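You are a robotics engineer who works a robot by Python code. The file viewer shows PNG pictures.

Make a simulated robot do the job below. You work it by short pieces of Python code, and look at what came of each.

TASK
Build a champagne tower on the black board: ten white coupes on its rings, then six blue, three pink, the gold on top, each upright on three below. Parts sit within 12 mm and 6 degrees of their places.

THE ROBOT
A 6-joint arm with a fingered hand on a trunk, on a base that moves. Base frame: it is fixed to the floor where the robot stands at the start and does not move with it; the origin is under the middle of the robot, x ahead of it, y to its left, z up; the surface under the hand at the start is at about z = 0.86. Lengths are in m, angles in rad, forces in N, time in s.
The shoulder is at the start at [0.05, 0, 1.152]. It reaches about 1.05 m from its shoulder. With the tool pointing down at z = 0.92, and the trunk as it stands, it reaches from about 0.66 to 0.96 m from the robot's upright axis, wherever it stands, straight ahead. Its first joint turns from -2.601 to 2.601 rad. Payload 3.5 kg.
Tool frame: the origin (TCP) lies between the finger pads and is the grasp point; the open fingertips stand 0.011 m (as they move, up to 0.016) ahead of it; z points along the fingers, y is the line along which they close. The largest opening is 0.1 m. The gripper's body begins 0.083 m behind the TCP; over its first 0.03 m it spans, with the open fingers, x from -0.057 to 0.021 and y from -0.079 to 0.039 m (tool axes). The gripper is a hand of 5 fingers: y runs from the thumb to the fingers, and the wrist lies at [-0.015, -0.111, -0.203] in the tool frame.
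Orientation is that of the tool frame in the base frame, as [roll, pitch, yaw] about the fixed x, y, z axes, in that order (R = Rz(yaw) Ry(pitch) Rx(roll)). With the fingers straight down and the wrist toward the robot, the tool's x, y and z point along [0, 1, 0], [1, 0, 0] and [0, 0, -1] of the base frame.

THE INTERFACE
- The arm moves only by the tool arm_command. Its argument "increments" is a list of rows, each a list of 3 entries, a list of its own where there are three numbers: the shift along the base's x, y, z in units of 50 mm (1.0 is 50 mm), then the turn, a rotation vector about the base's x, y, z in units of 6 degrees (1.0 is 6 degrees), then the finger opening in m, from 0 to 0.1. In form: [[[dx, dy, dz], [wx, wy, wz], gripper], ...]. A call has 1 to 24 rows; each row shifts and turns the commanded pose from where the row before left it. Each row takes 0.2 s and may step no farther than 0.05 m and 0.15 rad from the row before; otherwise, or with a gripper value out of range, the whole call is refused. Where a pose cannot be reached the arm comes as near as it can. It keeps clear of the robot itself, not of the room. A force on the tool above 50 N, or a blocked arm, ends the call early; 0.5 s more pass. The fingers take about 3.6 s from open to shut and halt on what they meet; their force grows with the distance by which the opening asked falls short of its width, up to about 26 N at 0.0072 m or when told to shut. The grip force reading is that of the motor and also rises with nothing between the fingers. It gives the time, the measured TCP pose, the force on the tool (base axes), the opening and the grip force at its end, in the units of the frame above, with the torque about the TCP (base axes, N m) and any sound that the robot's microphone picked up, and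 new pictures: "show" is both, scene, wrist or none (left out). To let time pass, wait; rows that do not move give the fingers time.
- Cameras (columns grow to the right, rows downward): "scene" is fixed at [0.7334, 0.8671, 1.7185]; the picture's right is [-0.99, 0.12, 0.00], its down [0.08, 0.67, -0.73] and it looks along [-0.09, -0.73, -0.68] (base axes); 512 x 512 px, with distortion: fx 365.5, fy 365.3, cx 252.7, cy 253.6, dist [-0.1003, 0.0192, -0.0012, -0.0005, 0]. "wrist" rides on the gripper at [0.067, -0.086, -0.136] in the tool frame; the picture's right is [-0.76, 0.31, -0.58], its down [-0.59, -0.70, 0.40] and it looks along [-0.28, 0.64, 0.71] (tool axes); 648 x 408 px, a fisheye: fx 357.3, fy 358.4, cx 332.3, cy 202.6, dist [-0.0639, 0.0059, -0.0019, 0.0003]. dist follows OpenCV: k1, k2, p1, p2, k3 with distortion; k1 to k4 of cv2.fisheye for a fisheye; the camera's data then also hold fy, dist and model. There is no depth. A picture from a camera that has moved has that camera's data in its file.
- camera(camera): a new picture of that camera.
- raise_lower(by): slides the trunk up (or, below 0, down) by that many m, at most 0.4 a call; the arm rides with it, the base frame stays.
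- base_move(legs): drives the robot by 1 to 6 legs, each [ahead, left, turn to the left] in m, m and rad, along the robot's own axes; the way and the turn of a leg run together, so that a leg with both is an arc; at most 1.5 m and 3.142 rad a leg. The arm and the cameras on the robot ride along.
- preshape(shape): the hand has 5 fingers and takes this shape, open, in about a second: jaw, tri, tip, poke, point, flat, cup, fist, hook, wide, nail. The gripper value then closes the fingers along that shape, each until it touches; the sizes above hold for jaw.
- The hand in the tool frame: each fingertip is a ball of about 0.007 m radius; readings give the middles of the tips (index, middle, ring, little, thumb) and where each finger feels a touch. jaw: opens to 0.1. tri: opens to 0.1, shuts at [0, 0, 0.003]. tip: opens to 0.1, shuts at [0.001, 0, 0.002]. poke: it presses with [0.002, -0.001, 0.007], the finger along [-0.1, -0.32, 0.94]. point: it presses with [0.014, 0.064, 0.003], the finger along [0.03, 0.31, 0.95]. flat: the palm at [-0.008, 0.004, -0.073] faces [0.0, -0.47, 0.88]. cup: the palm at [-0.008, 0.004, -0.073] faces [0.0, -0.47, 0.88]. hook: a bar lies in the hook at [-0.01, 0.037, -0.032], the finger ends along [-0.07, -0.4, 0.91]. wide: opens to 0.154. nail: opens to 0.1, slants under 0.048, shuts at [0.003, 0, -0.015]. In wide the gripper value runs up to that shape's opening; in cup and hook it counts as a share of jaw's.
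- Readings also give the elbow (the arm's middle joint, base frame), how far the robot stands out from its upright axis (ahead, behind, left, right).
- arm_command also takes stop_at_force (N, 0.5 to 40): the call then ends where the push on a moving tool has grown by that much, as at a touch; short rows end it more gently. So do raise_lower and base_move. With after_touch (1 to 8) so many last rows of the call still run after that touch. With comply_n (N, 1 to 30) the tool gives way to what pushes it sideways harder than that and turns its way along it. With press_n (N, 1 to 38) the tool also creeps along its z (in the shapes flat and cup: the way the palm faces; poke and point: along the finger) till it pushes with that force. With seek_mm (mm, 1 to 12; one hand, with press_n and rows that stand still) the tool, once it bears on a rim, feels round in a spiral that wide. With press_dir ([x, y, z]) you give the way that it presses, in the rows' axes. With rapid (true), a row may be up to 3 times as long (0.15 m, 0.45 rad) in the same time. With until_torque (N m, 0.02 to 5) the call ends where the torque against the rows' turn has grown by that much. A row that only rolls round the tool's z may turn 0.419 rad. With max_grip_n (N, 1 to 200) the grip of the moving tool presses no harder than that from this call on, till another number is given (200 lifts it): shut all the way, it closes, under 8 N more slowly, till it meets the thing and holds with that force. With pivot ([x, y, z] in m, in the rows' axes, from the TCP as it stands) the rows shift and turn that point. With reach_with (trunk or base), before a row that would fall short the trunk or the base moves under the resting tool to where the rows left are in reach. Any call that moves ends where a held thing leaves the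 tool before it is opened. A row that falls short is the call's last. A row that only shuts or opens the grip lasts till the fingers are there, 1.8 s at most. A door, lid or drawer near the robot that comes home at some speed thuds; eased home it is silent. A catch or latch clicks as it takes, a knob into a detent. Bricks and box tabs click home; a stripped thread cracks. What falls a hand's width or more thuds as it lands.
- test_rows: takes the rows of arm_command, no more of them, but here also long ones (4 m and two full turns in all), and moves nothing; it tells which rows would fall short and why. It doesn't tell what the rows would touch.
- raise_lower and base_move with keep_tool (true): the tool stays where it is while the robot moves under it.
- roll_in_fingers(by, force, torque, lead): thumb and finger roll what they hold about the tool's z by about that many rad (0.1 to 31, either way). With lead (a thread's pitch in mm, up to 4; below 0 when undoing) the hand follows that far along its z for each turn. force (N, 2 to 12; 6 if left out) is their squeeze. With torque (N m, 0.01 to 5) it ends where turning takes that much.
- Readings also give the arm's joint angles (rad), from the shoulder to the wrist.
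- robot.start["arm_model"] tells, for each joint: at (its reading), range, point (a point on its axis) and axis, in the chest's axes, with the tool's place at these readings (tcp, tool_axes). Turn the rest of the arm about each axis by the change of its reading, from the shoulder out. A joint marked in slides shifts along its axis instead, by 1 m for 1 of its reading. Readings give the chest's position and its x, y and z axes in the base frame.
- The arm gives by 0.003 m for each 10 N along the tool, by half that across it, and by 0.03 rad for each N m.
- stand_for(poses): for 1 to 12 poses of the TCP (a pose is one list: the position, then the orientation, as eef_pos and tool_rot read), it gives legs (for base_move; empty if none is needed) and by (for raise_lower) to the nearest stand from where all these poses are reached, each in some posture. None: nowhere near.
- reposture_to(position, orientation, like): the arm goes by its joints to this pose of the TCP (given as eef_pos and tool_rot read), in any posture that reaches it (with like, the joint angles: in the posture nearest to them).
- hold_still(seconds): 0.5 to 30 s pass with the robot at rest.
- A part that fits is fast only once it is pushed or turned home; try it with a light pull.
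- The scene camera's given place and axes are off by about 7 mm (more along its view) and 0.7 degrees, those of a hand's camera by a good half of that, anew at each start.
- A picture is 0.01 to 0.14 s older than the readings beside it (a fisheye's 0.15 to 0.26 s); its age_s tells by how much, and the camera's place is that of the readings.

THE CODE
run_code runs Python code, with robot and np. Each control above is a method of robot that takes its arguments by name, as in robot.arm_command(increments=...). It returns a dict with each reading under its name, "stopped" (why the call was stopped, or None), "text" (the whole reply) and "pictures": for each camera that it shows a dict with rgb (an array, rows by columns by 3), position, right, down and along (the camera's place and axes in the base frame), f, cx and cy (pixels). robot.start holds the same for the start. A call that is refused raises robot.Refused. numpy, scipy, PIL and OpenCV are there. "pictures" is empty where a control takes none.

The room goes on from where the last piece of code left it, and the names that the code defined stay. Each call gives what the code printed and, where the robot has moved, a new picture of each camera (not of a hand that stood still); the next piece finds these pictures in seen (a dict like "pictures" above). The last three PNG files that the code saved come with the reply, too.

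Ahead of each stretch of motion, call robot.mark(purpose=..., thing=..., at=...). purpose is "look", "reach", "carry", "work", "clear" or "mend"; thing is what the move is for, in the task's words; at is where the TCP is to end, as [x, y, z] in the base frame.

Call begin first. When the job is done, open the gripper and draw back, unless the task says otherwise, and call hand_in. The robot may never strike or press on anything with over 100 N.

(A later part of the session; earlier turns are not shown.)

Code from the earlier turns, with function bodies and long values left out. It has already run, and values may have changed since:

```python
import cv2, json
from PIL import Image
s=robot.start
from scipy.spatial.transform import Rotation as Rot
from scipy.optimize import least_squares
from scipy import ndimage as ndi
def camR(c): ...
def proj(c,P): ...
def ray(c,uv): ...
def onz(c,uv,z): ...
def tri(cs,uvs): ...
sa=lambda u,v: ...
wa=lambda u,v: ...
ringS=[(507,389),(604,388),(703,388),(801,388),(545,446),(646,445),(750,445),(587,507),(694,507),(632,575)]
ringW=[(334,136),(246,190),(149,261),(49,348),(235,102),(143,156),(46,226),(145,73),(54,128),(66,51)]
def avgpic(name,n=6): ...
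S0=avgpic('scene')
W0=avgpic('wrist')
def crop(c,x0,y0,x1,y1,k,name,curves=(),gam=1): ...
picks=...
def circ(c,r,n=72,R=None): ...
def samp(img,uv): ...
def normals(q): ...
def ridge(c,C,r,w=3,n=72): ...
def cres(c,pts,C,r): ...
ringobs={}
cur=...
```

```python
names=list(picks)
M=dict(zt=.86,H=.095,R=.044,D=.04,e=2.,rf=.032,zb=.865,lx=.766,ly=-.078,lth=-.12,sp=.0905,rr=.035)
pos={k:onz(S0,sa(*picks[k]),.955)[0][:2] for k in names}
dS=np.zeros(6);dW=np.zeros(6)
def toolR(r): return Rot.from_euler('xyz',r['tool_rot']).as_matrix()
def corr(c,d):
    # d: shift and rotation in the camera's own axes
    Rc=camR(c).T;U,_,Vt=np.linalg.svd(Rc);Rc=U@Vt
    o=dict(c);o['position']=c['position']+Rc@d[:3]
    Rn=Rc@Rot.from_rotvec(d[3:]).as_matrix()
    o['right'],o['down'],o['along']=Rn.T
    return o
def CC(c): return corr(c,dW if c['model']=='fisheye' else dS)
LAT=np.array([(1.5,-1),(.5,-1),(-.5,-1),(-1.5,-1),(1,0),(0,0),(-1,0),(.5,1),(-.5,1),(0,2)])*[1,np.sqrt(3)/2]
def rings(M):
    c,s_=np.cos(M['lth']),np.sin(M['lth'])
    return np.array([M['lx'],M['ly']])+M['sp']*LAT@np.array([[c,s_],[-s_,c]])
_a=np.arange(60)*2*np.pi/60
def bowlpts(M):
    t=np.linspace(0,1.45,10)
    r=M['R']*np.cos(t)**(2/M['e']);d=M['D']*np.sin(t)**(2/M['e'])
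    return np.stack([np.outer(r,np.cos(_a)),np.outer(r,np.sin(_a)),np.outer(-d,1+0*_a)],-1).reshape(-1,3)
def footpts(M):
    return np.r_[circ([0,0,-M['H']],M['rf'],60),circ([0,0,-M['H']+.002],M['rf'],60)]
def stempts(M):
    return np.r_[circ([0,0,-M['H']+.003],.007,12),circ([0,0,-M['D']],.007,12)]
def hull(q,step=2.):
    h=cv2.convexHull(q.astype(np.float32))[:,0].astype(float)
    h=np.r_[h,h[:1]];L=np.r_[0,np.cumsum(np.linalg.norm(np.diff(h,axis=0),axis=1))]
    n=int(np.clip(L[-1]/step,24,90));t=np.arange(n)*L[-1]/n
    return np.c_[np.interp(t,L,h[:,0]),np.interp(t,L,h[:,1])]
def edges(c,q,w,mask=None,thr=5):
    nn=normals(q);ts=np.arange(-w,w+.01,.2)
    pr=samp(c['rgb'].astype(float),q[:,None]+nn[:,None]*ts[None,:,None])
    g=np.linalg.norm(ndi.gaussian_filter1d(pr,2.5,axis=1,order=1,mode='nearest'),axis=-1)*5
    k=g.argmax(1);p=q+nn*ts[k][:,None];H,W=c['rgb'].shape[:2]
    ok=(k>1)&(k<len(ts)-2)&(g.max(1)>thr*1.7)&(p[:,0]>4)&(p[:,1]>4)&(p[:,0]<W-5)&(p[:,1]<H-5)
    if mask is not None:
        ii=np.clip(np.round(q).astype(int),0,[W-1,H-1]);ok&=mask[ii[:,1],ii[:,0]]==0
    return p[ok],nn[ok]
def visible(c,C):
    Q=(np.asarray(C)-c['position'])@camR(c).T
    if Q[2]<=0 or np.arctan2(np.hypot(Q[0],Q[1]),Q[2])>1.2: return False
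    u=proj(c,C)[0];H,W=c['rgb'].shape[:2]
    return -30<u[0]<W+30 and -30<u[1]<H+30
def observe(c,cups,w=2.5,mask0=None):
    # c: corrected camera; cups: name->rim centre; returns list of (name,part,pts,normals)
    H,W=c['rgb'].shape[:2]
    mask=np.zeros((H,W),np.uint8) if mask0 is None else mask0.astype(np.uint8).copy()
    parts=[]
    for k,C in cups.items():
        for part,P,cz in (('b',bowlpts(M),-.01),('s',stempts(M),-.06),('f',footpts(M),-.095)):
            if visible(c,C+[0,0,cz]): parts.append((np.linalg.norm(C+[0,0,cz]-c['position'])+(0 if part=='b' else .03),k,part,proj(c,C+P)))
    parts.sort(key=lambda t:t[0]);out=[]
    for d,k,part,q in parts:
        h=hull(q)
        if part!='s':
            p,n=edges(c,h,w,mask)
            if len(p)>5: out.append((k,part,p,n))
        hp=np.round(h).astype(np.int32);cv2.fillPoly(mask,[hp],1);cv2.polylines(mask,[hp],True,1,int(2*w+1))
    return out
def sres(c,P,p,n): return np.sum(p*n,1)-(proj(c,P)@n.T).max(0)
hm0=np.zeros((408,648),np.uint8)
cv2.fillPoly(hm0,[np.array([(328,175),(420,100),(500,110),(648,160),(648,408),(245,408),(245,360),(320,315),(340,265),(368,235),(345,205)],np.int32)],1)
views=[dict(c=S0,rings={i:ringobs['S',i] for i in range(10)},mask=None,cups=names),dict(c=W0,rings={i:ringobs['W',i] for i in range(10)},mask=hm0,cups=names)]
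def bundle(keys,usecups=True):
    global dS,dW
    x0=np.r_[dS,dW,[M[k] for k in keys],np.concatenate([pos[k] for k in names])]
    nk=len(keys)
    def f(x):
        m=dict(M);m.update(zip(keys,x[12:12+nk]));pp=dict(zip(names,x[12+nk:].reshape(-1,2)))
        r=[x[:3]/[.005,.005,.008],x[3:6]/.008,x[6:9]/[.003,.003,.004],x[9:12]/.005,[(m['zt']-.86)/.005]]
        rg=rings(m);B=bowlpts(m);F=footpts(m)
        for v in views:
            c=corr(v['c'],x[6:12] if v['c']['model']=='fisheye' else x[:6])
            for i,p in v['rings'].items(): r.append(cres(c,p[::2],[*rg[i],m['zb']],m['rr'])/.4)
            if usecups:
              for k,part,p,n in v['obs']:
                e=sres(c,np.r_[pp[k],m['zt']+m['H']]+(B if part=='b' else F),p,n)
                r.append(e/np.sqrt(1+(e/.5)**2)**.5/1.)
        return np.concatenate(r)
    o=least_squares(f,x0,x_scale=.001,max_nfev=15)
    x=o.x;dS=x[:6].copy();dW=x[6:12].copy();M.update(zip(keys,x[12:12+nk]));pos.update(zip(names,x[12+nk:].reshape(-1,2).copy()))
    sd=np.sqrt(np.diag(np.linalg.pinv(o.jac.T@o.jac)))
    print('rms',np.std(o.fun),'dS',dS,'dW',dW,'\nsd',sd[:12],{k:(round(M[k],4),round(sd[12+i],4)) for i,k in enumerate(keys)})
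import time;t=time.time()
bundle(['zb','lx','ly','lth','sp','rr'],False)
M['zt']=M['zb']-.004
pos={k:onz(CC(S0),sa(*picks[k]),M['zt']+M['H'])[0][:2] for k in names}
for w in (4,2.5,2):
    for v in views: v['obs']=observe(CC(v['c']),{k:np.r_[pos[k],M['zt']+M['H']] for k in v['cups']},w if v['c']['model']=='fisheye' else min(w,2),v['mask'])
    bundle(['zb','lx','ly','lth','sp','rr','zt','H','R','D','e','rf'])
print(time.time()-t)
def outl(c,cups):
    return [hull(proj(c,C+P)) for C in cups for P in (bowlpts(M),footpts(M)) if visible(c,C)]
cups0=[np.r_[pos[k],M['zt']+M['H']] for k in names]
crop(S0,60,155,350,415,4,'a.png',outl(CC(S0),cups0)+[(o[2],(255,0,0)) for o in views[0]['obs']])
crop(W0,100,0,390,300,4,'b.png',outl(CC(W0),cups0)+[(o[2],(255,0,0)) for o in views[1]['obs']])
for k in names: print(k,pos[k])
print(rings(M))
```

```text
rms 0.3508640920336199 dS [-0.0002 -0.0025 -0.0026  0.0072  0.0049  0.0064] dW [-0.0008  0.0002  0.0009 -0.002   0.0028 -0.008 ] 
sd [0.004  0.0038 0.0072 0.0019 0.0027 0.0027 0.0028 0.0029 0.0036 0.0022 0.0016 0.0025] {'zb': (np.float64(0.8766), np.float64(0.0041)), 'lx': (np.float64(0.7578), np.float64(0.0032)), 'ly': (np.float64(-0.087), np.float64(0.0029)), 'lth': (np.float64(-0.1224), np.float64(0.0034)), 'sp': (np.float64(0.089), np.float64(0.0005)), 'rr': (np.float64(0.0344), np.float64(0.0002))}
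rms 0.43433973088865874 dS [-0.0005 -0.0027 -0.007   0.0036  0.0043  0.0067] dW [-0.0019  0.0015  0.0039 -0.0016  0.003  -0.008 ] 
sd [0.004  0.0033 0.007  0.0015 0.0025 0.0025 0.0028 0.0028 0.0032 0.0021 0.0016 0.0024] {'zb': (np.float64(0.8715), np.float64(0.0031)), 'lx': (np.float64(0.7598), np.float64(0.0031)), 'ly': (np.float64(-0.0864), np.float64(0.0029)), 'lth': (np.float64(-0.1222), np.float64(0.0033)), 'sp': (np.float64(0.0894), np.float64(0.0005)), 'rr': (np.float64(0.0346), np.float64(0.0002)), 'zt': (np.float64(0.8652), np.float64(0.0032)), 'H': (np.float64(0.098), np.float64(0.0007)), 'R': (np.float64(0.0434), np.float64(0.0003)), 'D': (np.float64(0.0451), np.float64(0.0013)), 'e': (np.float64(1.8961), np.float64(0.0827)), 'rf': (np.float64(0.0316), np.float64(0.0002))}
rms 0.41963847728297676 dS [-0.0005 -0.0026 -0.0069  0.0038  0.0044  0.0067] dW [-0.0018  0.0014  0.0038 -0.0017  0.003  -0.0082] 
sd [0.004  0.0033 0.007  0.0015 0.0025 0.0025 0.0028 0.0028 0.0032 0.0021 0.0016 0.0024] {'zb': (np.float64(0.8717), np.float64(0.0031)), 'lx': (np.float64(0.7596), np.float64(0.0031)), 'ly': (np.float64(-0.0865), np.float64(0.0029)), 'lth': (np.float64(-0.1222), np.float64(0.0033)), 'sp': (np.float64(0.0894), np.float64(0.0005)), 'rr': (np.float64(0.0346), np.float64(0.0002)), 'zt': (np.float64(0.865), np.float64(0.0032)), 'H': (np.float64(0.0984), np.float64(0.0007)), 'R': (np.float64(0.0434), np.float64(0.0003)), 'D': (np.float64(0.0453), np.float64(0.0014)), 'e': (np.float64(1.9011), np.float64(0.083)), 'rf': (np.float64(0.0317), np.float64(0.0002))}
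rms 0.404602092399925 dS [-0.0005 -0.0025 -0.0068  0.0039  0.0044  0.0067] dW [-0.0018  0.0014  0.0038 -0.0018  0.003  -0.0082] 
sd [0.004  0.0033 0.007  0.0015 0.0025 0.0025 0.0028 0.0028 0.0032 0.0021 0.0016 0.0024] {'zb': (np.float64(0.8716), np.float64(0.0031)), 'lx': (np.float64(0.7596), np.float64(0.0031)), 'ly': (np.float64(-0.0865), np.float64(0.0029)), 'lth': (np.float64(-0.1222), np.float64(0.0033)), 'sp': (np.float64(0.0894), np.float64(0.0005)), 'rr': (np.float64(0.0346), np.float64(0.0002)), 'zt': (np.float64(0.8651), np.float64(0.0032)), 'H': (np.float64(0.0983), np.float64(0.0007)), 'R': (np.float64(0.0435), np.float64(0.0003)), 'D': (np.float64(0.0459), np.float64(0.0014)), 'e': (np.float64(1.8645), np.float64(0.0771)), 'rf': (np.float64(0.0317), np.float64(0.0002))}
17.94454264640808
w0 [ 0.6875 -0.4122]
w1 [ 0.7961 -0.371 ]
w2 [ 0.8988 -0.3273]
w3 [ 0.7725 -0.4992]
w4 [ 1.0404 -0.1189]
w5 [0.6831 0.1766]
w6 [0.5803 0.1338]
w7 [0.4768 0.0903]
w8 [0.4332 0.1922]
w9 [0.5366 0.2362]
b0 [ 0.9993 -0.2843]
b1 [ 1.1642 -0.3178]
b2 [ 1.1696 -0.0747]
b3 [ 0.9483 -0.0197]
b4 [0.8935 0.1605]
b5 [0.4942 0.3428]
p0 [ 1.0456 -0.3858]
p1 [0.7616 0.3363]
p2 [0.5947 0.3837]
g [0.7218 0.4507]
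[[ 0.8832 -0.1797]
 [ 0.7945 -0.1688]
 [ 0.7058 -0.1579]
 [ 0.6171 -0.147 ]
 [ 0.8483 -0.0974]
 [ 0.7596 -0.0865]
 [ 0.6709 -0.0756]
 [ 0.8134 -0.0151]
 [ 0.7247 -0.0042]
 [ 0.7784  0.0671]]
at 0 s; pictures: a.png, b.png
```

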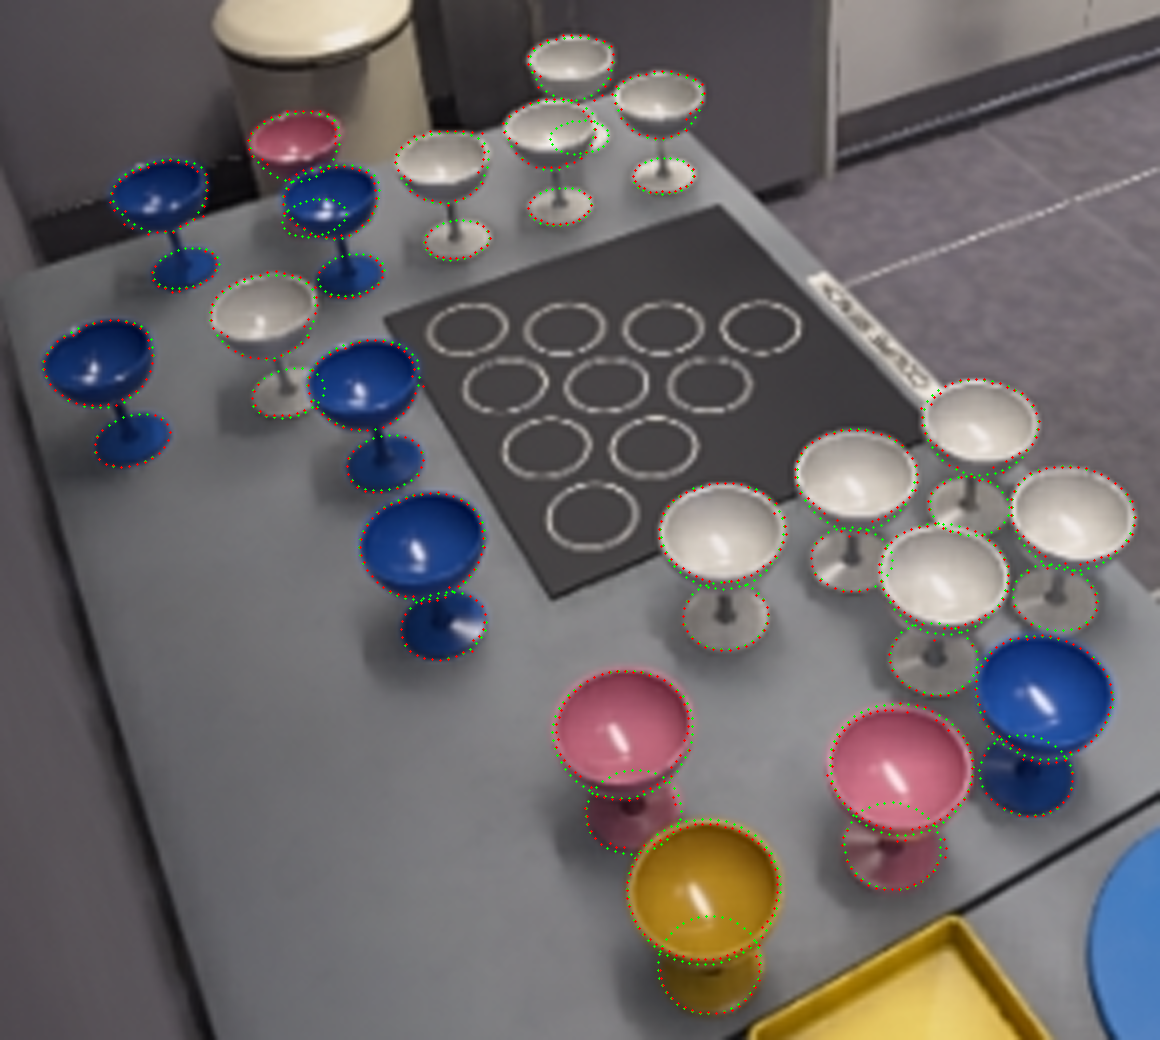

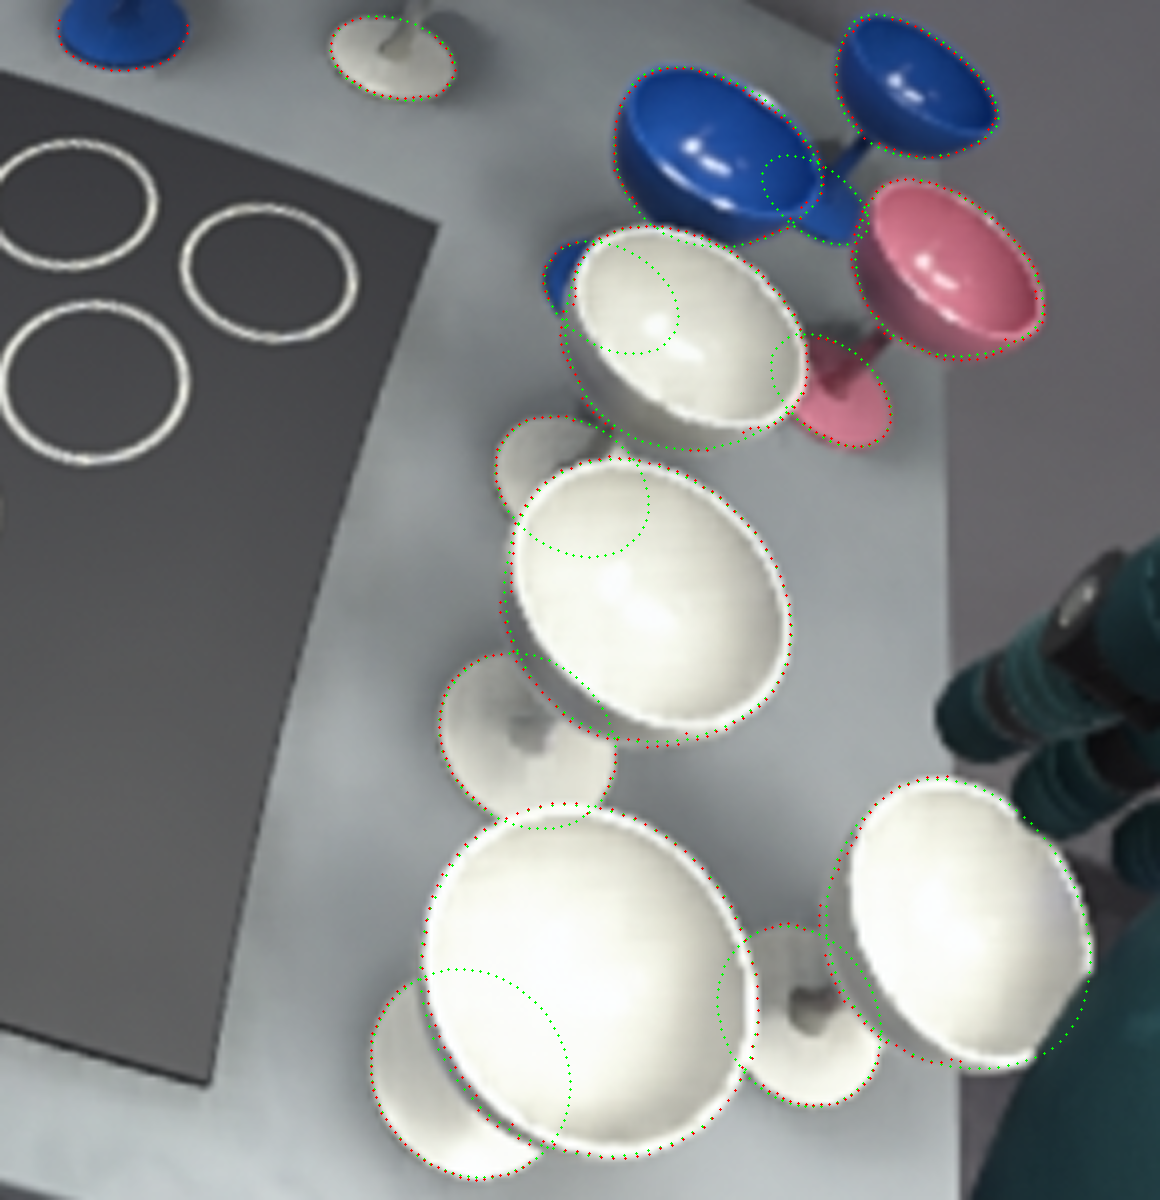

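```python
AM=s['arm_model']
q0=np.array(AM['at']);QR=np.array(AM['range']);AP=np.array(AM['point']);AX=np.array(AM['axis'])
for i in range(7):
    if np.linalg.norm(AX[i])>0: AX[i]/=np.linalg.norm(AX[i])
T0=np.array(AM['tcp']);R0=np.array(AM['tool_axes']).T
def rod(a,t):
    K=np.array([[0,-a[2],a[1]],[a[2],0,-a[0]],[-a[1],a[0],0]]);return np.eye(3)+np.sin(t)*K+(1-np.cos(t))*K@K
def fk(q):
    p=T0.copy();R=R0.copy()
    for i in (6,5,4,3,1,0):
        d=q[i]-q0[i]
        if i==3:p=p+AX[i]*d
        else:
            Q=rod(AX[i],d);p=AP[i]+Q@(p-AP[i]);R=Q@R
    return p,R
def Rdown(psi):
    # psi: heading of the tool's y (thumb -> fingers)
    y=np.array([np.cos(psi),np.sin(psi),0]);z=np.array([0,0,-1.]);return np.c_[np.cross(y,z),y,z]
print(Rot.from_matrix(Rdown(0)).as_euler('xyz'))
print('wrist in tool',R0.T@(AP[5]-T0),R0.T@AX[6])
c=CC(S0)
# table edge, board corners
for nm,uv in dict(front1=sa(700,165),front2=sa(1240,700),backR=sa(38,342),back2=sa(275,1155),seam1=sa(1240,828),seam2=sa(660,1158)).items(): print(nm,onz(c,uv,M['zt']))
for uv in [(757,265),(424,379),(592,657)]: print('board',onz(c,sa(*uv),M['zb']))
for uv in [(0,528),(320,625),(640,672),(678,560)]: print('edge W',onz(CC(W0),wa(*uv),M['zt']))
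cur=[proj(c,circ([0,0,z],.31)) for z in (0.2,)]+[proj(c,[[0,0,z] for z in np.arange(0,1.3,.1)]),(proj(c,circ([0.05,0,1.0],.15)),(255,0,0))]
crop(S0,290,60,512,420,4,'a.png',cur,.6)
crop(S0,205,55,325,155,9,'b.png',[],.6)
```

```text
[3.1416 0.     1.5708]
wrist in tool [-0.015  -0.1112 -0.2029] [0.     0.6018 0.7986]
front1 [[ 0.6809 -0.5544  0.8651]]
front2 [[0.336  0.247  0.8651]]
backR [[ 1.3508 -0.3221  0.8651]]
back2 [[1.0066 0.5018 0.8651]]
seam1 [[0.373  0.3544 0.8651]]
seam2 [[0.7814 0.5274 0.8651]]
board [[ 0.6375 -0.3437  0.8716]]
board [[ 0.9607 -0.2039  0.8716]]
board [[0.8114 0.148  0.8716]]
edge W [[ 0.5184 -0.1923  0.8651]]
edge W [[ 0.6012 -0.38    0.8651]]
edge W [[ 0.6843 -0.5726  0.8651]]
edge W [[ 0.7742 -0.5698  0.8651]]
at 0 s; pictures: a.png, b.png
```

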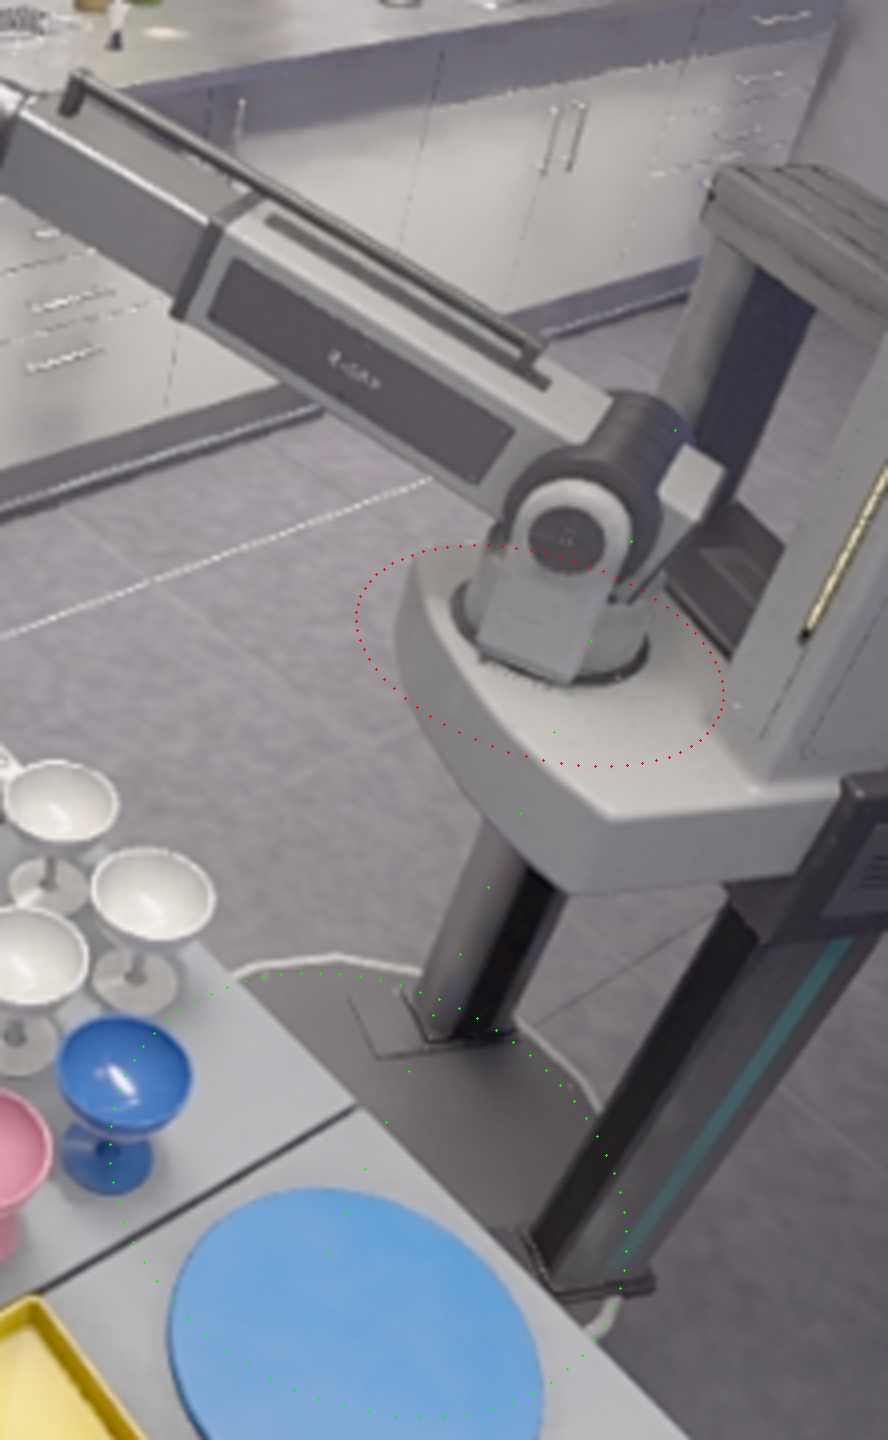

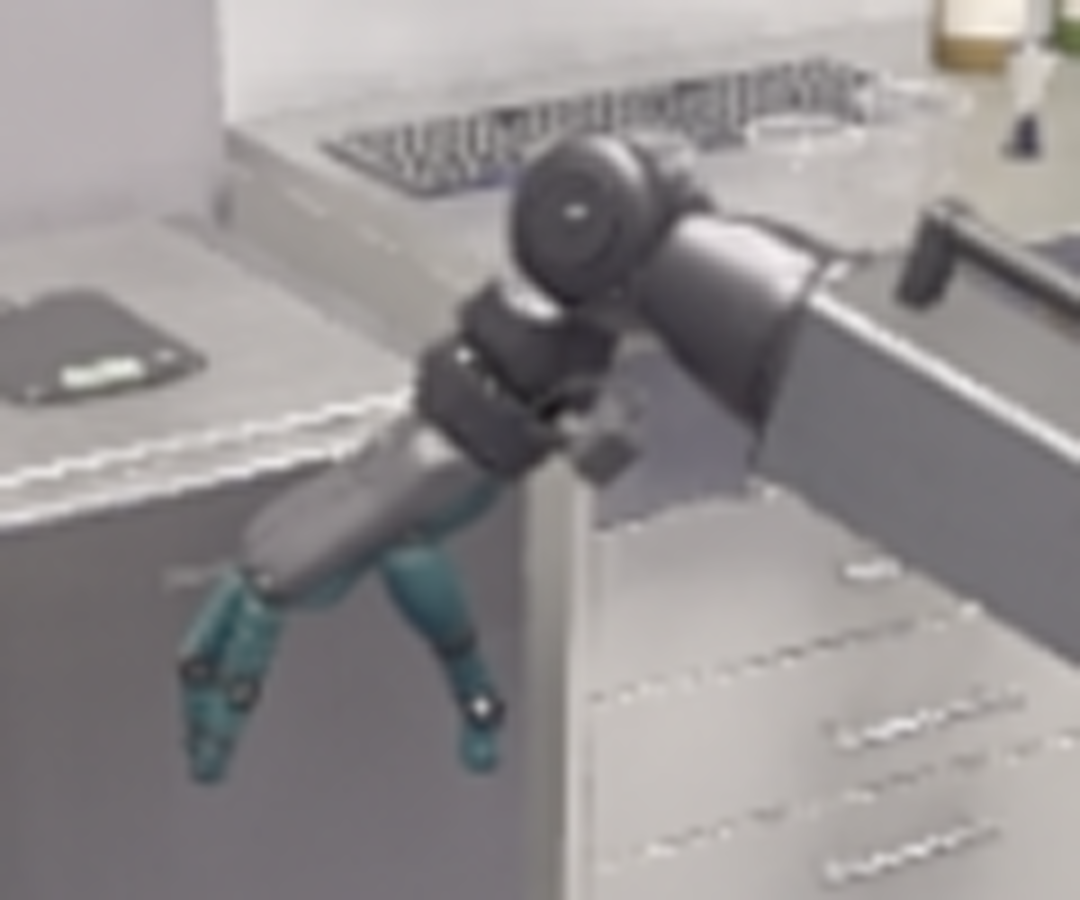

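```python
robot.mark(purpose='reach',thing='white coupe',at=[*map(float,pos['w0']),0.96])
r=robot.preshape(shape='tri');print(r['text'])
```

```text
time_s: 0.9
eef_pos: [0.6119, -0.4207, 1.1266]
tool_rot: [3.138, 0.0, 1.57]
ft_force: [-0.6, 0.2, 0.4]
ft_torque: [-0.03, 0.02, 0.02]
finger_gap: 0.0999
grip_force: 0.1
shape: tri
fingertips: [[0.0093, 0.0548, -0.0006], [-0.0086, 0.0574, 0.004], [-0.0236, -0.0149, -0.0349], [-0.0353, -0.0143, -0.0412], [0.0005, -0.0577, 0.0036]]
joint angles: [0.768, 1.845, 0.0, 0.171, 0.443, -1.367, -0.752]
elbow: [0.4325, -0.3651, 1.3025]
trunk travel left (down, up): [-0.647, 0.063]
robot x, y, heading: [-0.0021, -0.0003, 0.002]
stands out: [0.682, 0.31, 0.31, 0.489]
chest position: [-0.0016, -0.0007, 1.1515]
chest axes: [[1.0, 0.0, 0.0008], [0.0, 1.0, 0.0003], [-0.0008, -0.0003, 1.0]]
at 1 s; pictures: scene, wrist
```

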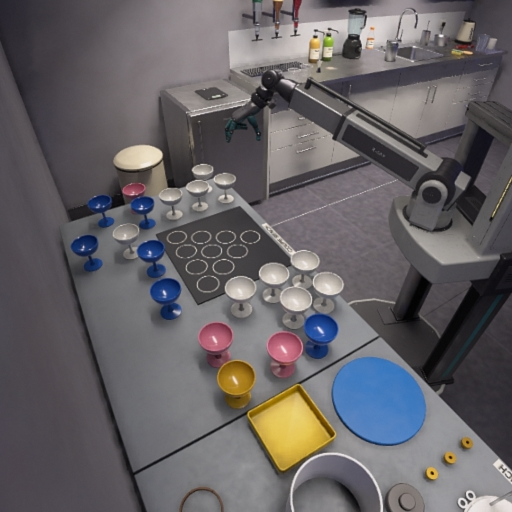

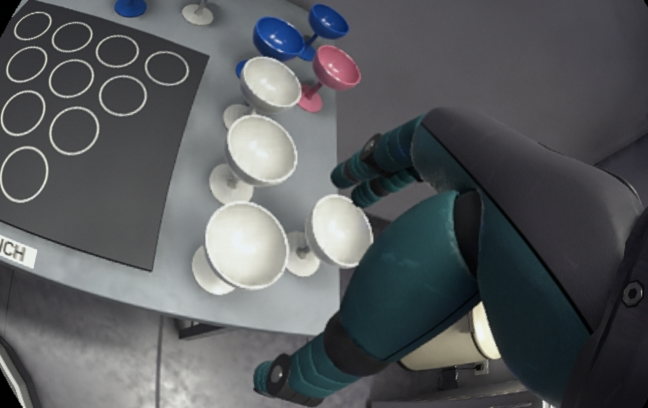

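```python
TA=np.radians(23.2);U=np.array([np.cos(TA),np.sin(TA)]);V=np.array([-U[1],U[0]])
uv2=lambda u,v:u*U+v*V
WT=np.array([-.015,-.1112,-.2029]);HA=np.array([0,.6018,.7986])
def armstate(sh,p,R):
    a=p+R@WT-sh;L=np.linalg.norm(a);a=a/L
    return L,np.arccos(a@(R@HA)),np.arcsin(a[2])
def reach_ok(sh,p,psi,m=.008):
    L,b,e=armstate(sh,p,Rdown(psi));return .48+m<L<.811-m and b<1.85
TIPS=np.array([[.0093,.0548],[-.0086,.0574],[.0005,-.0577]])
def clear(c,psi,others,shrink=0.,off=0.):
    if len(others)==0:return .05
    T=TIPS.copy();T[:,1]-=np.sign(T[:,1])*shrink;T[:,0]-=off
    t=np.asarray(c)[:2]+T@Rdown(psi)[:2,:2].T
    return min(.05,np.linalg.norm(t[:,None]-np.array(others)[None,:,:2],axis=-1).min()-.0435-.008)
def places(M):
    r1=rings(M);r2=np.array([r1[list(t)].mean(0) for t in [(0,1,4),(1,2,5),(2,3,6),(4,5,7),(5,6,8),(7,8,9)]])
    r3=np.array([r2[list(t)].mean(0) for t in [(0,1,3),(1,2,4),(3,4,5)]])
    return [r1,r2,r3,r3.mean(0)[None]]
PL=places(M)
ST=dict(A=np.array([.05,0,1.1515]),B=np.r_[uv2(.155,-.62),1.1515],C=np.r_[uv2(.05,-.27),1.1515])
psis=np.radians(np.arange(-150,181,3))
def rng(ok):
    out=[];d=np.degrees(psis).round().astype(int)
    lab,n=ndi.label(ok)
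    return [(int(d[lab==i][0]),int(d[lab==i][-1])) for i in range(1,n+1)]
for k in names:
    p=np.r_[pos[k],.96]
    print(k,{S:rng([reach_ok(sh,p,a) for a in psis]) for S,sh in ST.items()},'free',rng([clear(p,a,[pos[j] for j in names if j!=k])>.008 for a in psis]))
for t in range(4):
    for i,xy in enumerate(PL[t]):
        p=np.r_[xy,.966+.098*t]
        print(t,i,xy,{S:rng([reach_ok(sh,p,a) for a in psis]) for S,sh in ST.items()})
from functools import lru_cache
def order(t,stands):
    n=len(PL[t])
    @lru_cache(None)
    def step(i,nb,S):
        p=np.r_[PL[t][i],.966+.098*t];sh=ST[S];best=(1e6,None,None)
        az=np.arctan2(*(p-sh)[1::-1])
        for a in psis:
            if not reach_ok(sh,p,a):continue
            c=clear(p,a,[PL[t][j] for j in nb],.002)
            cost=(a-az)**2+(max(0,.012-c)/.005)**2
            if cost<best[0]:best=(cost,int(round(np.degrees(a))),round(float(c),4))
        return best
    @lru_cache(None)
    def go(m):
        k=bin(m).count('1')
        if k==n:return 0,()
        b=(1e9,())
        for i in range(n):
            if m>>i&1:continue
            nb=tuple(j for j in range(n) if m>>j&1 and np.linalg.norm(PL[t][i]-PL[t][j])<.1)
            c=step(i,nb,stands[k]);c2,rest=go(m|1<<i)
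            if c[0]+c2<b[0]:b=(c[0]+c2,((i,nb,c[1],c[2]),)+rest)
        return b
    return go(0)
print(order(0,'AAAAAAABBB'));print(order(0,'AAAAAABBBB'));print(order(1,'BBBBBC'));print(order(1,'BBBBBB'));print(order(2,'CCC'));print(order(2,'BAA'))
```

```text
w0 {'A': [(-138, 66)], 'B': [], 'C': [(-123, -69), (18, 87)]} free [(-150, 18), (39, 180)]
w1 {'A': [(-102, 36)], 'B': [], 'C': [(-117, 93)]} free [(-138, -3), (51, 180)]
w2 {'A': [(-45, -15)], 'B': [(-84, -45), (69, 123)], 'C': [(-114, 96)]} free [(-129, -6), (54, 177)]
w3 {'A': [(-87, 0)], 'B': [], 'C': [(-129, 84)]} free [(-150, 180)]
w4 {'A': [], 'B': [(-75, 129)], 'C': [(-33, 30)]} free [(-150, 180)]
w5 {'A': [(-90, 123)], 'B': [(-39, 174)], 'C': [(-69, 144)]} free [(-129, 3), (42, 177)]
w6 {'A': [(-90, -48), (60, 117)], 'B': [(-33, 180)], 'C': [(-63, -15), (78, 144)]} free [(-129, -87), (-45, -3), (51, 87), (141, 177)]
w7 {'A': [], 'B': [(-24, 180)], 'C': [(138, 147)]} free [(-138, -87), (-45, -3), (51, 87), (144, 180)]
w8 {'A': [], 'B': [(-18, 180)], 'C': [(-45, -27), (126, 159)]} free [(-138, -93), (-36, 0), (51, 93), (135, 180)]
w9 {'A': [(-78, -39), (75, 129)], 'B': [(-27, 177)], 'C': [(-54, 156)]} free [(-129, -93), (-39, 6), (42, 93), (135, 180)]
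b0 {'A': [], 'B': [(-84, 126)], 'C': [(-72, 48)]} free [(-126, -90), (-36, 0), (48, 96), (135, 174)]
b1 {'A': [], 'B': [(-81, 93)], 'C': []} free [(-150, 180)]
b2 {'A': [], 'B': [(-9, 51)], 'C': []} free [(-150, 180)]
b3 {'A': [(-36, 18)], 'B': [(-66, 147)], 'C': [(-66, 81)]} free [(-150, 180)]
b4 {'A': [(-51, 60)], 'B': [(-21, 111)], 'C': [(-48, 87)]} free [(-150, 180)]
b5 {'A': [(-66, -15), (75, 141)], 'B': [(21, 132)], 'C': [(-45, 165)]} free [(-132, -84), (-45, -9), (54, 99), (126, 180)]
p0 {'A': [], 'B': [(-96, 117)], 'C': [(-36, 0)]} free [(-150, -84), (-45, 90), (144, 180)]
p1 {'A': [(-75, 111)], 'B': [], 'C': [(-36, 105)]} free [(-150, 180)]
p2 {'A': [(-69, 141)], 'B': [], 'C': [(-51, 156)]} free [(-126, 0), (48, 171)]
g {'A': [(-54, 108)], 'B': [], 'C': [(3, 81)]} free [(-150, 180)]
0 0 [ 0.8832 -0.1797] {'A': [(-78, 39)], 'B': [(-69, 9), (42, 138)], 'C': [(-102, 111)]}
0 1 [ 0.7945 -0.1688] {'A': [(-120, 84)], 'B': [(-63, -30), (96, 144)], 'C': [(-99, 111)]}
0 2 [ 0.7058 -0.1579] {'A': [(-117, 93)], 'B': [(-51, -51), (132, 150)], 'C': [(-96, -48), (48, 111)]}
0 3 [ 0.6171 -0.147 ] {'A': [(-117, -51), (6, 90)], 'B': [], 'C': [(-90, -90), (96, 111)]}
0 4 [ 0.8483 -0.0974] {'A': [(-99, 69)], 'B': [(-63, 147)], 'C': [(-93, 117)]}
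0 5 [ 0.7596 -0.0865] {'A': [(-111, 99)], 'B': [(-54, -3), (87, 153)], 'C': [(-90, 117)]}
0 6 [ 0.6709 -0.0756] {'A': [(-111, 99)], 'B': [(-45, -21), (120, 159)], 'C': [(-84, -48), (66, 120)]}
0 7 [ 0.8134 -0.0151] {'A': [(-108, 96)], 'B': [(-54, 156)], 'C': [(-87, 123)]}
0 8 [ 0.7247 -0.0042] {'A': [(-105, 105)], 'B': [(-48, 162)], 'C': [(-81, 126)]}
0 9 [0.7784 0.0671] {'A': [(-99, 111)], 'B': [(-48, 162)], 'C': [(-81, 132)]}
1 0 [ 0.842  -0.1486] {'A': [(-96, 60)], 'B': [(-51, 12), (48, 129)], 'C': [(-87, 102)]}
1 1 [ 0.7533 -0.1377] {'A': [(-105, 84)], 'B': [(-42, -24), (99, 132)], 'C': [(-81, 99)]}
1 2 [ 0.6646 -0.1268] {'A': [(-102, 81)], 'B': [(132, 138)], 'C': [(-75, -57), (63, 99)]}
1 3 [ 0.8071 -0.0663] {'A': [(-99, 90)], 'B': [(-45, 138)], 'C': [(-78, 108)]}
1 4 [ 0.7184 -0.0554] {'A': [(-96, 90)], 'B': [(-33, 9), (84, 144)], 'C': [(-72, 108)]}
1 5 [0.7722 0.0159] {'A': [(-93, 96)], 'B': [(-39, 147)], 'C': [(-72, 114)]}
2 0 [ 0.8008 -0.1176] {'A': [(-96, 75)], 'B': [(-33, 120)], 'C': [(-72, 93)]}
2 1 [ 0.7121 -0.1067] {'A': [(-90, 75)], 'B': [(-21, 0), (87, 123)], 'C': [(-63, 90)]}
2 2 [ 0.7659 -0.0353] {'A': [(-87, 81)], 'B': [(-27, 132)], 'C': [(-63, 99)]}
3 0 [ 0.7596 -0.0865] {'A': [(-81, 69)], 'B': [(-12, 111)], 'C': [(-54, 81)]}
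(np.float64(11.308905058590252), ((3, (), 6, 0.05), (2, (3,), -51, 0.0117), (6, (2, 3), -6, 0.0191), (5, (2, 6), -51, 0.0117), (1, (2, 5), 39, 0.0126), (8, (5, 6), 0, 0.0204), (9, (8,), 6, 0.0146), (4, (1, 5), 99, 0.0126), (0, (1, 4), 42, 0.0155), (7, (4, 5, 8, 9), 24, -0.0022)))
(np.float64(11.639094055553143), ((3, (), 6, 0.05), (2, (3,), -51, 0.0117), (6, (2, 3), -6, 0.0191), (5, (2, 6), -51, 0.0117), (1, (2, 5), 39, 0.0126), (8, (5, 6), 0, 0.0204), (0, (1,), 42, 0.0155), (7, (5, 8), 99, 0.0126), (4, (0, 1, 5, 7), 24, -0.0022), (9, (7, 8), 9, 0.0117)))
(np.float64(4.217581962495264), ((3, (), 45, 0.05), (4, (3,), 84, 0.0473), (1, (3, 4), -24, 0.0097), (0, (1, 3), 48, 0.0213), (5, (3, 4), 9, 0.0117), (2, (1, 4), -60, 0.0106)))
(np.float64(4.829815372759862), ((2, (), 132, 0.05), (1, (2,), 99, 0.0301), (4, (1, 2), 9, 0.0117), (3, (1, 4), 99, 0.0126), (0, (1, 3), 48, 0.0213), (5, (3, 4), 9, 0.0117)))
(np.float64(0.2877074353621307), ((1, (), 12, 0.05), (0, (1,), 39, 0.0126), (2, (0, 1), 9, 0.0117)))
(np.float64(0.6989281343183963), ((2, (), 51, 0.05), (1, (2,), -9, 0.0189), (0, (1, 2), 39, 0.0126)))
at 1 s; pictures: none, as the robot has not moved
```

```python
W1=avgpic('wrist');last=r
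def sph(c,C,rad,n=48):
    v=C-c['position'];d=np.linalg.norm(v);v=v/d;a=np.cross(v,[0.3,.2,1]);a/=np.linalg.norm(a);b=np.cross(v,a);t=np.arange(n)*2*np.pi/n
    return proj(c,C-v*rad**2/d+rad*np.sqrt(1-(rad/d)**2)*(np.outer(np.cos(t),a)+np.outer(np.sin(t),b)))
def tipsW(r): return np.array(r['eef_pos'])+np.array(r['fingertips'])@toolR(r).T
cur=[sph(CC(W1),t,.007) for t in tipsW(r)[[0,1,4]]]+[(sph(W1,t,.007),(255,0,0)) for t in tipsW(r)[[0,1,4]]]
crop(W1,315,140,415,230,10,'a.png',cur,.7);crop(W1,235,335,325,408,10,'b.png',cur,.7)
S1=avgpic('scene')
crop(S1,205,55,325,155,9,'c.png',[sph(CC(S1),t,.007,16) for t in tipsW(r)[[0,1,4]]],.6)
Rt=toolR(r);print(Rt.T@(W1['position']-r['eef_pos']),camR(W1)@Rt, r['tool_rot'],W1['right'].tolist())
```

```text
wrist 1.8118812740596455
scene 1.082220796081452
[ 0.0676 -0.0854 -0.136 ] [[-0.7566  0.3066 -0.5777]
 [-0.589  -0.7034  0.398 ]
 [-0.2844  0.6414  0.7127]] [3.138, 0.0, 1.57] [0.3039, -0.7568, 0.5788]
at 1 s; pictures: a.png, b.png, c.png
```

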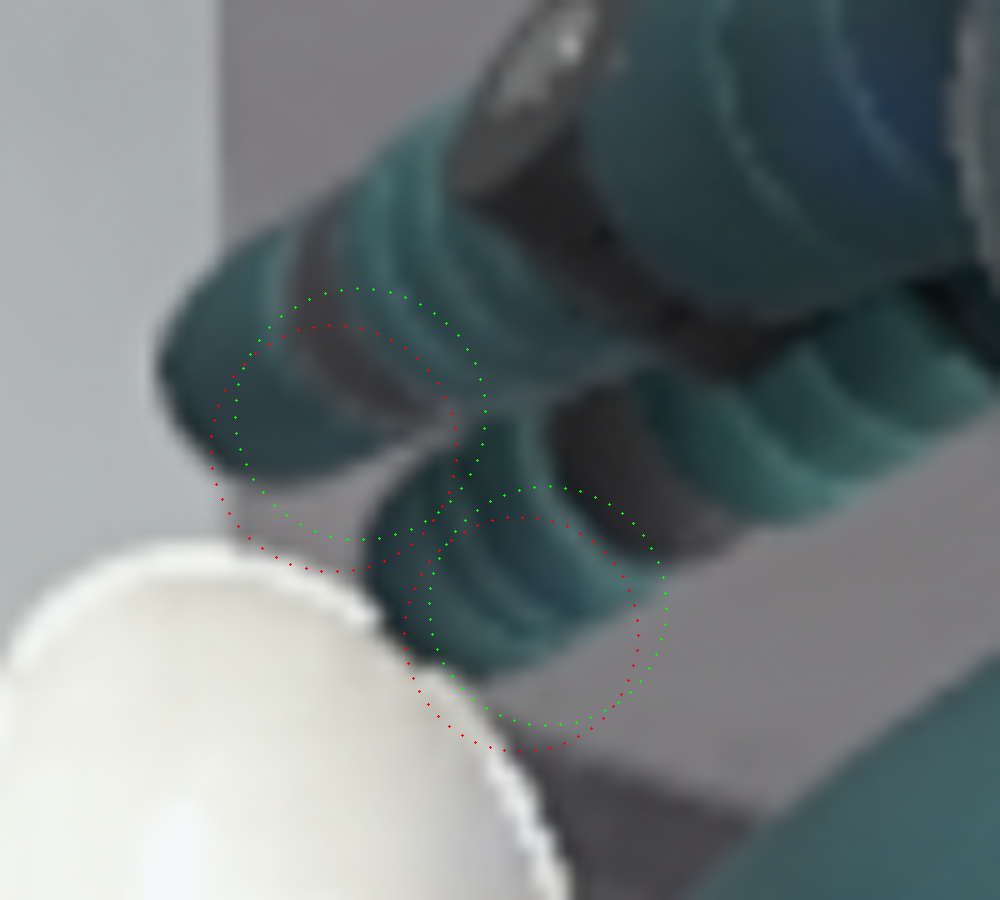

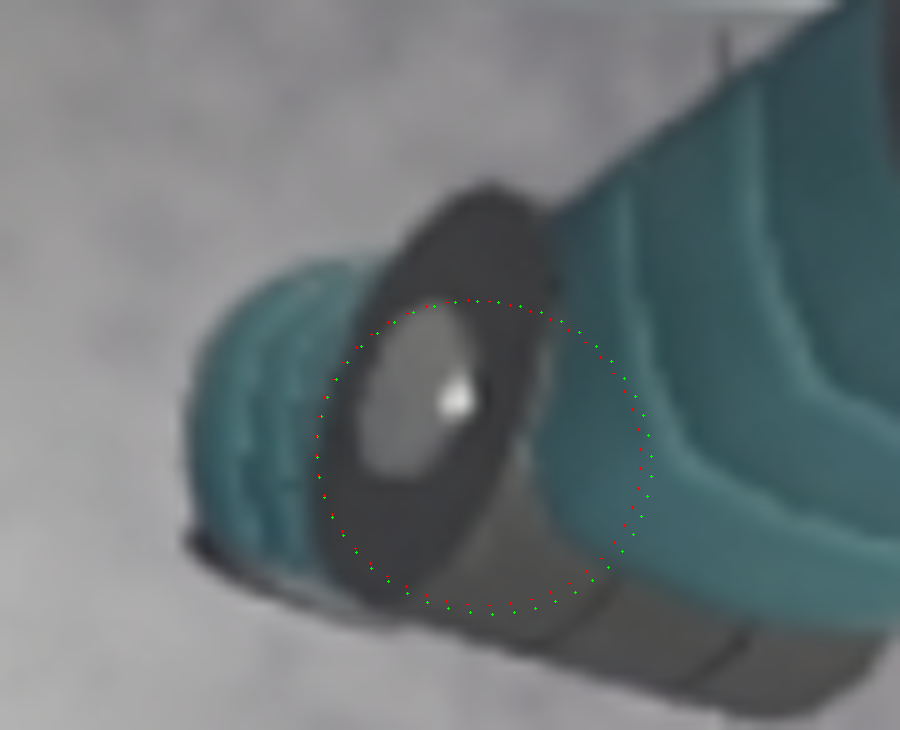

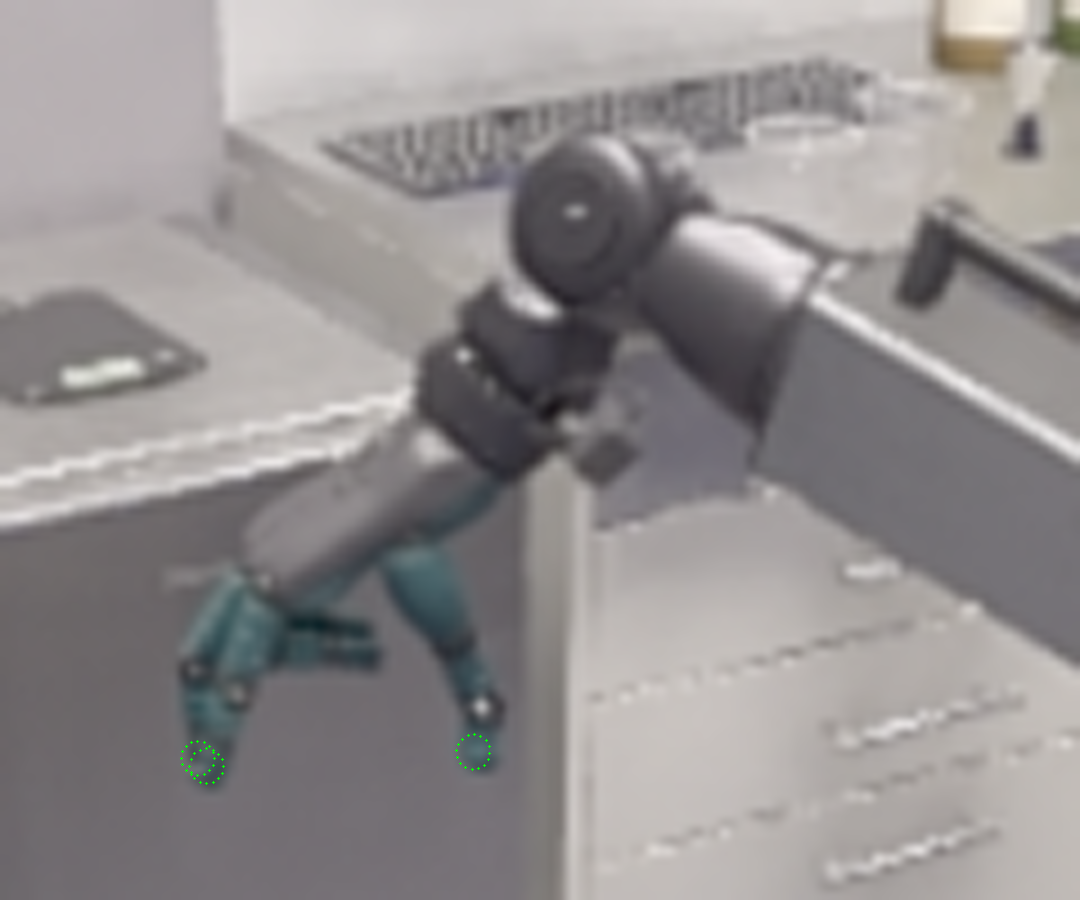

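```python
tipobs=(W1,tipsW(r)[[0,1,4]],np.array([(342.8,176.0),(362.7,195.3),(269.7,376.5)]))
def bundle(keys=['zb','lx','ly','lth','sp','rr','zt','H','R','D','e','rf'],tipsig=1.5,verbose=True):
    global dS,dW
    nk=len(keys);nv=len(views);n0=12+nk;n1=n0+2*len(names)
    x0=np.r_[dS,dW,[M[k] for k in keys],np.concatenate([pos[k] for k in names]),np.zeros(6*nv)]
    def blocks(x,only=None,cup=None):
        m=dict(M);m.update(zip(keys,x[12:n0]));pp=dict(zip(names,x[n0:n1].reshape(-1,2)));dv=x[n1:].reshape(-1,6)
        r={}
        r['p']=np.concatenate([x[:3]/[.006,.006,.009],x[3:6]/.008,x[6:9]/[.004,.004,.005],x[9:12]/.005,[(m['zt']-.86)/.005],(dv/([.0004]*3+[.001]*3)).ravel(),
           (proj(corr(tipobs[0],x[6:12]),tipobs[1])-tipobs[2]).ravel()/tipsig])
        rg=rings(m);B=bowlpts(m);F=footpts(m)
        for j,v in enumerate(views):
            if only is not None and j!=only: continue
            c=corr(v['c'],x[6:12]+dv[j] if v['c']['model']=='fisheye' else x[:6])
            if cup is None:
                for i,p in v['rings'].items(): r[j,i]=cres(c,p[::2],[*rg[i],m['zb']],m['rr'])/.4
            for k,part,p,n in v['obs']:
                if cup is not None and k!=cup: continue
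                e=sres(c,np.r_[pp[k],m['zt']+m['H']]+(B if part=='b' else F),p,n)
                r[j,k,part]=e/(1+(e/.5)**2)**.25
        return r
    f=lambda x:np.concatenate(list(blocks(x).values()))
    def jac(x):
        b=blocks(x);off={};n=0
        for k,v in b.items(): off[k]=slice(n,n+len(v));n+=len(v)
        J=np.zeros((n,len(x)))
        for i in range(len(x)):
            y=x.copy();y[i]+=1e-6
            for k,v in blocks(y,(i-n1)//6 if i>=n1 else None,names[(i-n0)//2] if n0<=i<n1 else None).items(): J[off[k],i]=(v-b[k])/1e-6
        return J
    o=least_squares(f,x0,jac=jac,x_scale=.001,max_nfev=10)
    x=o.x;dS=x[:6].copy();dW=x[6:12].copy();M.update(zip(keys,map(float,x[12:n0])));pos.update(zip(names,x[n0:n1].reshape(-1,2).copy()))
    sd=np.sqrt(np.diag(np.linalg.pinv(o.jac.T@o.jac)))
    if verbose: print('rms',np.std(o.fun).round(3),'dS',dS,'dW',dW,'\nsd',sd[:12],{k:(round(M[k],4),round(float(sd[12+i]),4)) for i,k in enumerate(keys)},'\ntips',(proj(corr(tipobs[0],dW),tipobs[1])-tipobs[2]).ravel(),'\ndv',x[n1:].reshape(-1,6))
bundle();print(pos['w0'],rings(M)[0])
def psi_of(r): 
    y=toolR(r)[:,1];return np.arctan2(y[1],y[0])
def geopath(W,rad):
    W=[np.asarray(w,float) for w in W];P=[W[0]]
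    for i in range(1,len(W)-1):
        a,b,c=W[i-1],W[i],W[i+1];la=np.linalg.norm(b-a);lc=np.linalg.norm(c-b)
        ri,ro=rad[i-1];ri=min(ri,la*(1 if i==1 else .5));ro=min(ro,lc*(1 if i==len(W)-2 else .5))
        p=b+(a-b)/la*ri;q=b+(c-b)/lc*ro
        P+=[(1-t)**2*p+2*t*(1-t)*b+t*t*q for t in np.linspace(0,1,25)]
    P=np.array(P+[W[-1]]);L=np.r_[0,np.cumsum(np.linalg.norm(np.diff(P,axis=0),axis=1)+1e-12)]
    t=np.linspace(0,L[-1],400);return np.c_[[np.interp(t,L,P[:,k]) for k in range(3)]].T,t
def plan(W,psi1,rad=(),vmax=.042,acc=.011,free=(0.,0.),r0=None,R1=None,vend=0.):
    # smooth rows from the present pose through W; the turn runs on the way, except over 'free' m at both ends
    r0=r0 or last;p0=np.array(r0['eef_pos']);Ra=toolR(r0);ps0=psi_of(r0)
    P,t=geopath([p0]+list(W),rad);L=t[-1];ds=t[1]
    x=np.clip((t-free[0])/(L-free[0]-free[1]),0,1);wv=np.minimum(1,np.minimum(x,1-x)/.25);fr=np.cumsum(wv);fr/=fr[-1]
    dpsi=psi1-ps0
    ea=Rot.from_matrix(Rdown(ps0).T@Ra).as_rotvec();eb=np.zeros(3) if R1 is None else Rot.from_matrix(Rdown(psi1).T@R1).as_rotvec()
    T=np.gradient(P,ds,axis=0);kap=np.linalg.norm(ndi.gaussian_filter1d(np.gradient(T,ds,axis=0),4,axis=0),axis=1)
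    v=np.minimum(np.minimum(vmax,.135/(np.abs(dpsi*np.gradient(fr,ds))+1e-9)),np.sqrt(1.5*acc/(kap+1e-9)))
    v[0]=0;v[-1]=vend
    for i in range(1,len(v)):v[i]=min(v[i],np.sqrt(v[i-1]**2+2*acc*ds))
    for i in range(len(v)-2,-1,-1):v[i]=min(v[i],np.sqrt(v[i+1]**2+2*acc*.8*ds))
    tt=np.r_[0,np.cumsum(2*ds/(v[1:]+v[:-1]))];n=int(np.ceil(tt[-1]));k=np.interp(np.linspace(0,tt[-1],n+1),tt,t)
    Pk=np.c_[[np.interp(k,t,P[:,j]) for j in range(3)]].T;fk_=np.interp(k,t,fr)
    return Pk,[Rdown(ps0+dpsi*f)@Rot.from_rotvec(ea*(1-f)+eb*f).as_matrix() for f in fk_]
def rows(tr,g):
    P,Rs=tr;n=len(P)-1;g=np.broadcast_to(g,n)
    return [[((P[i+1]-P[i])/.05).tolist(),(Rot.from_matrix(Rs[i+1]@Rs[i].T).as_rotvec()/np.radians(6)).tolist(),float(g[i])] for i in range(n)]
def brief(r):
    print('t',r['time_s'],'pos',r['eef_pos'],'rot',r['tool_rot'],'F',r['ft_force'],'gap',r['finger_gap'],'grip',r['grip_force'],'stopped',r['stopped'],{k:v for k,v in r.items() if k not in s and k!='pictures'})
def run(rw,**kw):
    global last
    for i in range(0,len(rw),24):
        last=robot.arm_command(increments=rw[i:i+24],**kw);brief(last)
        if last['stopped']:break
    return last
def mark(p,th,at): robot.mark(purpose=p,thing=th,at=[round(float(a),4) for a in at])
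ZR=lambda:M['zt']+M['H']
tr=plan([[*pos['w0'],ZR()+.10],[*pos['w0'],ZR()+.04]],np.radians(-12),[(.06,.045)])
rw=rows(tr,.1);print(len(rw),robot.test_rows(increments=rw)['text'])
mark('reach','white coupe',[*pos['w0'],ZR()-.004]);run(rw);print(tr[0][-1])
```

```text
rms 0.404 dS [-0.0009 -0.004  -0.0075  0.004   0.0035  0.0058] dW [ 0.0029  0.0043  0.0062 -0.001   0.0023 -0.0089] 
sd [0.004  0.0033 0.0072 0.0015 0.0024 0.0023 0.0005 0.0007 0.0014 0.0021 0.0017 0.0023] {'zb': (0.8698, 0.0025), 'lx': (0.7611, 0.0018), 'ly': (-0.091, 0.0018), 'lth': (-0.1209, 0.0031), 'sp': (0.0897, 0.0005), 'rr': (0.0347, 0.0002), 'zt': (0.8633, 0.0025), 'H': (0.0987, 0.0007), 'R': (0.0437, 0.0003), 'D': (0.0461, 0.0014), 'e': (1.864, 0.0771), 'rf': (0.0318, 0.0002)} 
tips [-0.2158 -0.2876 -0.7041  0.1095  0.9771  0.2665] 
dv [[-0.      0.      0.      0.      0.      0.    ]
 [-0.      0.      0.     -0.      0.0001 -0.0003]]
[ 0.6892 -0.4181] [ 0.8854 -0.1844]
8 every row is in reach
fingertips at the last pose, as now bent (base frame): [[0.745, -0.421, 1.0], [0.744, -0.439, 0.996], [0.67, -0.439, 1.036], [0.669, -0.45, 1.042], [0.633, -0.406, 0.998]]
t 3.0 pos [0.6878, -0.4181, 1.0013] rot [3.139, 0.0, 1.362] F [0.6, -0.6, -0.4] gap 0.0999 grip 0.1 stopped None {"joints allow a turn about the tool's z of": [2.443, -0.873]}
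[ 0.6892 -0.4181  1.002 ]
at 3 s; pictures: scene, wrist
```

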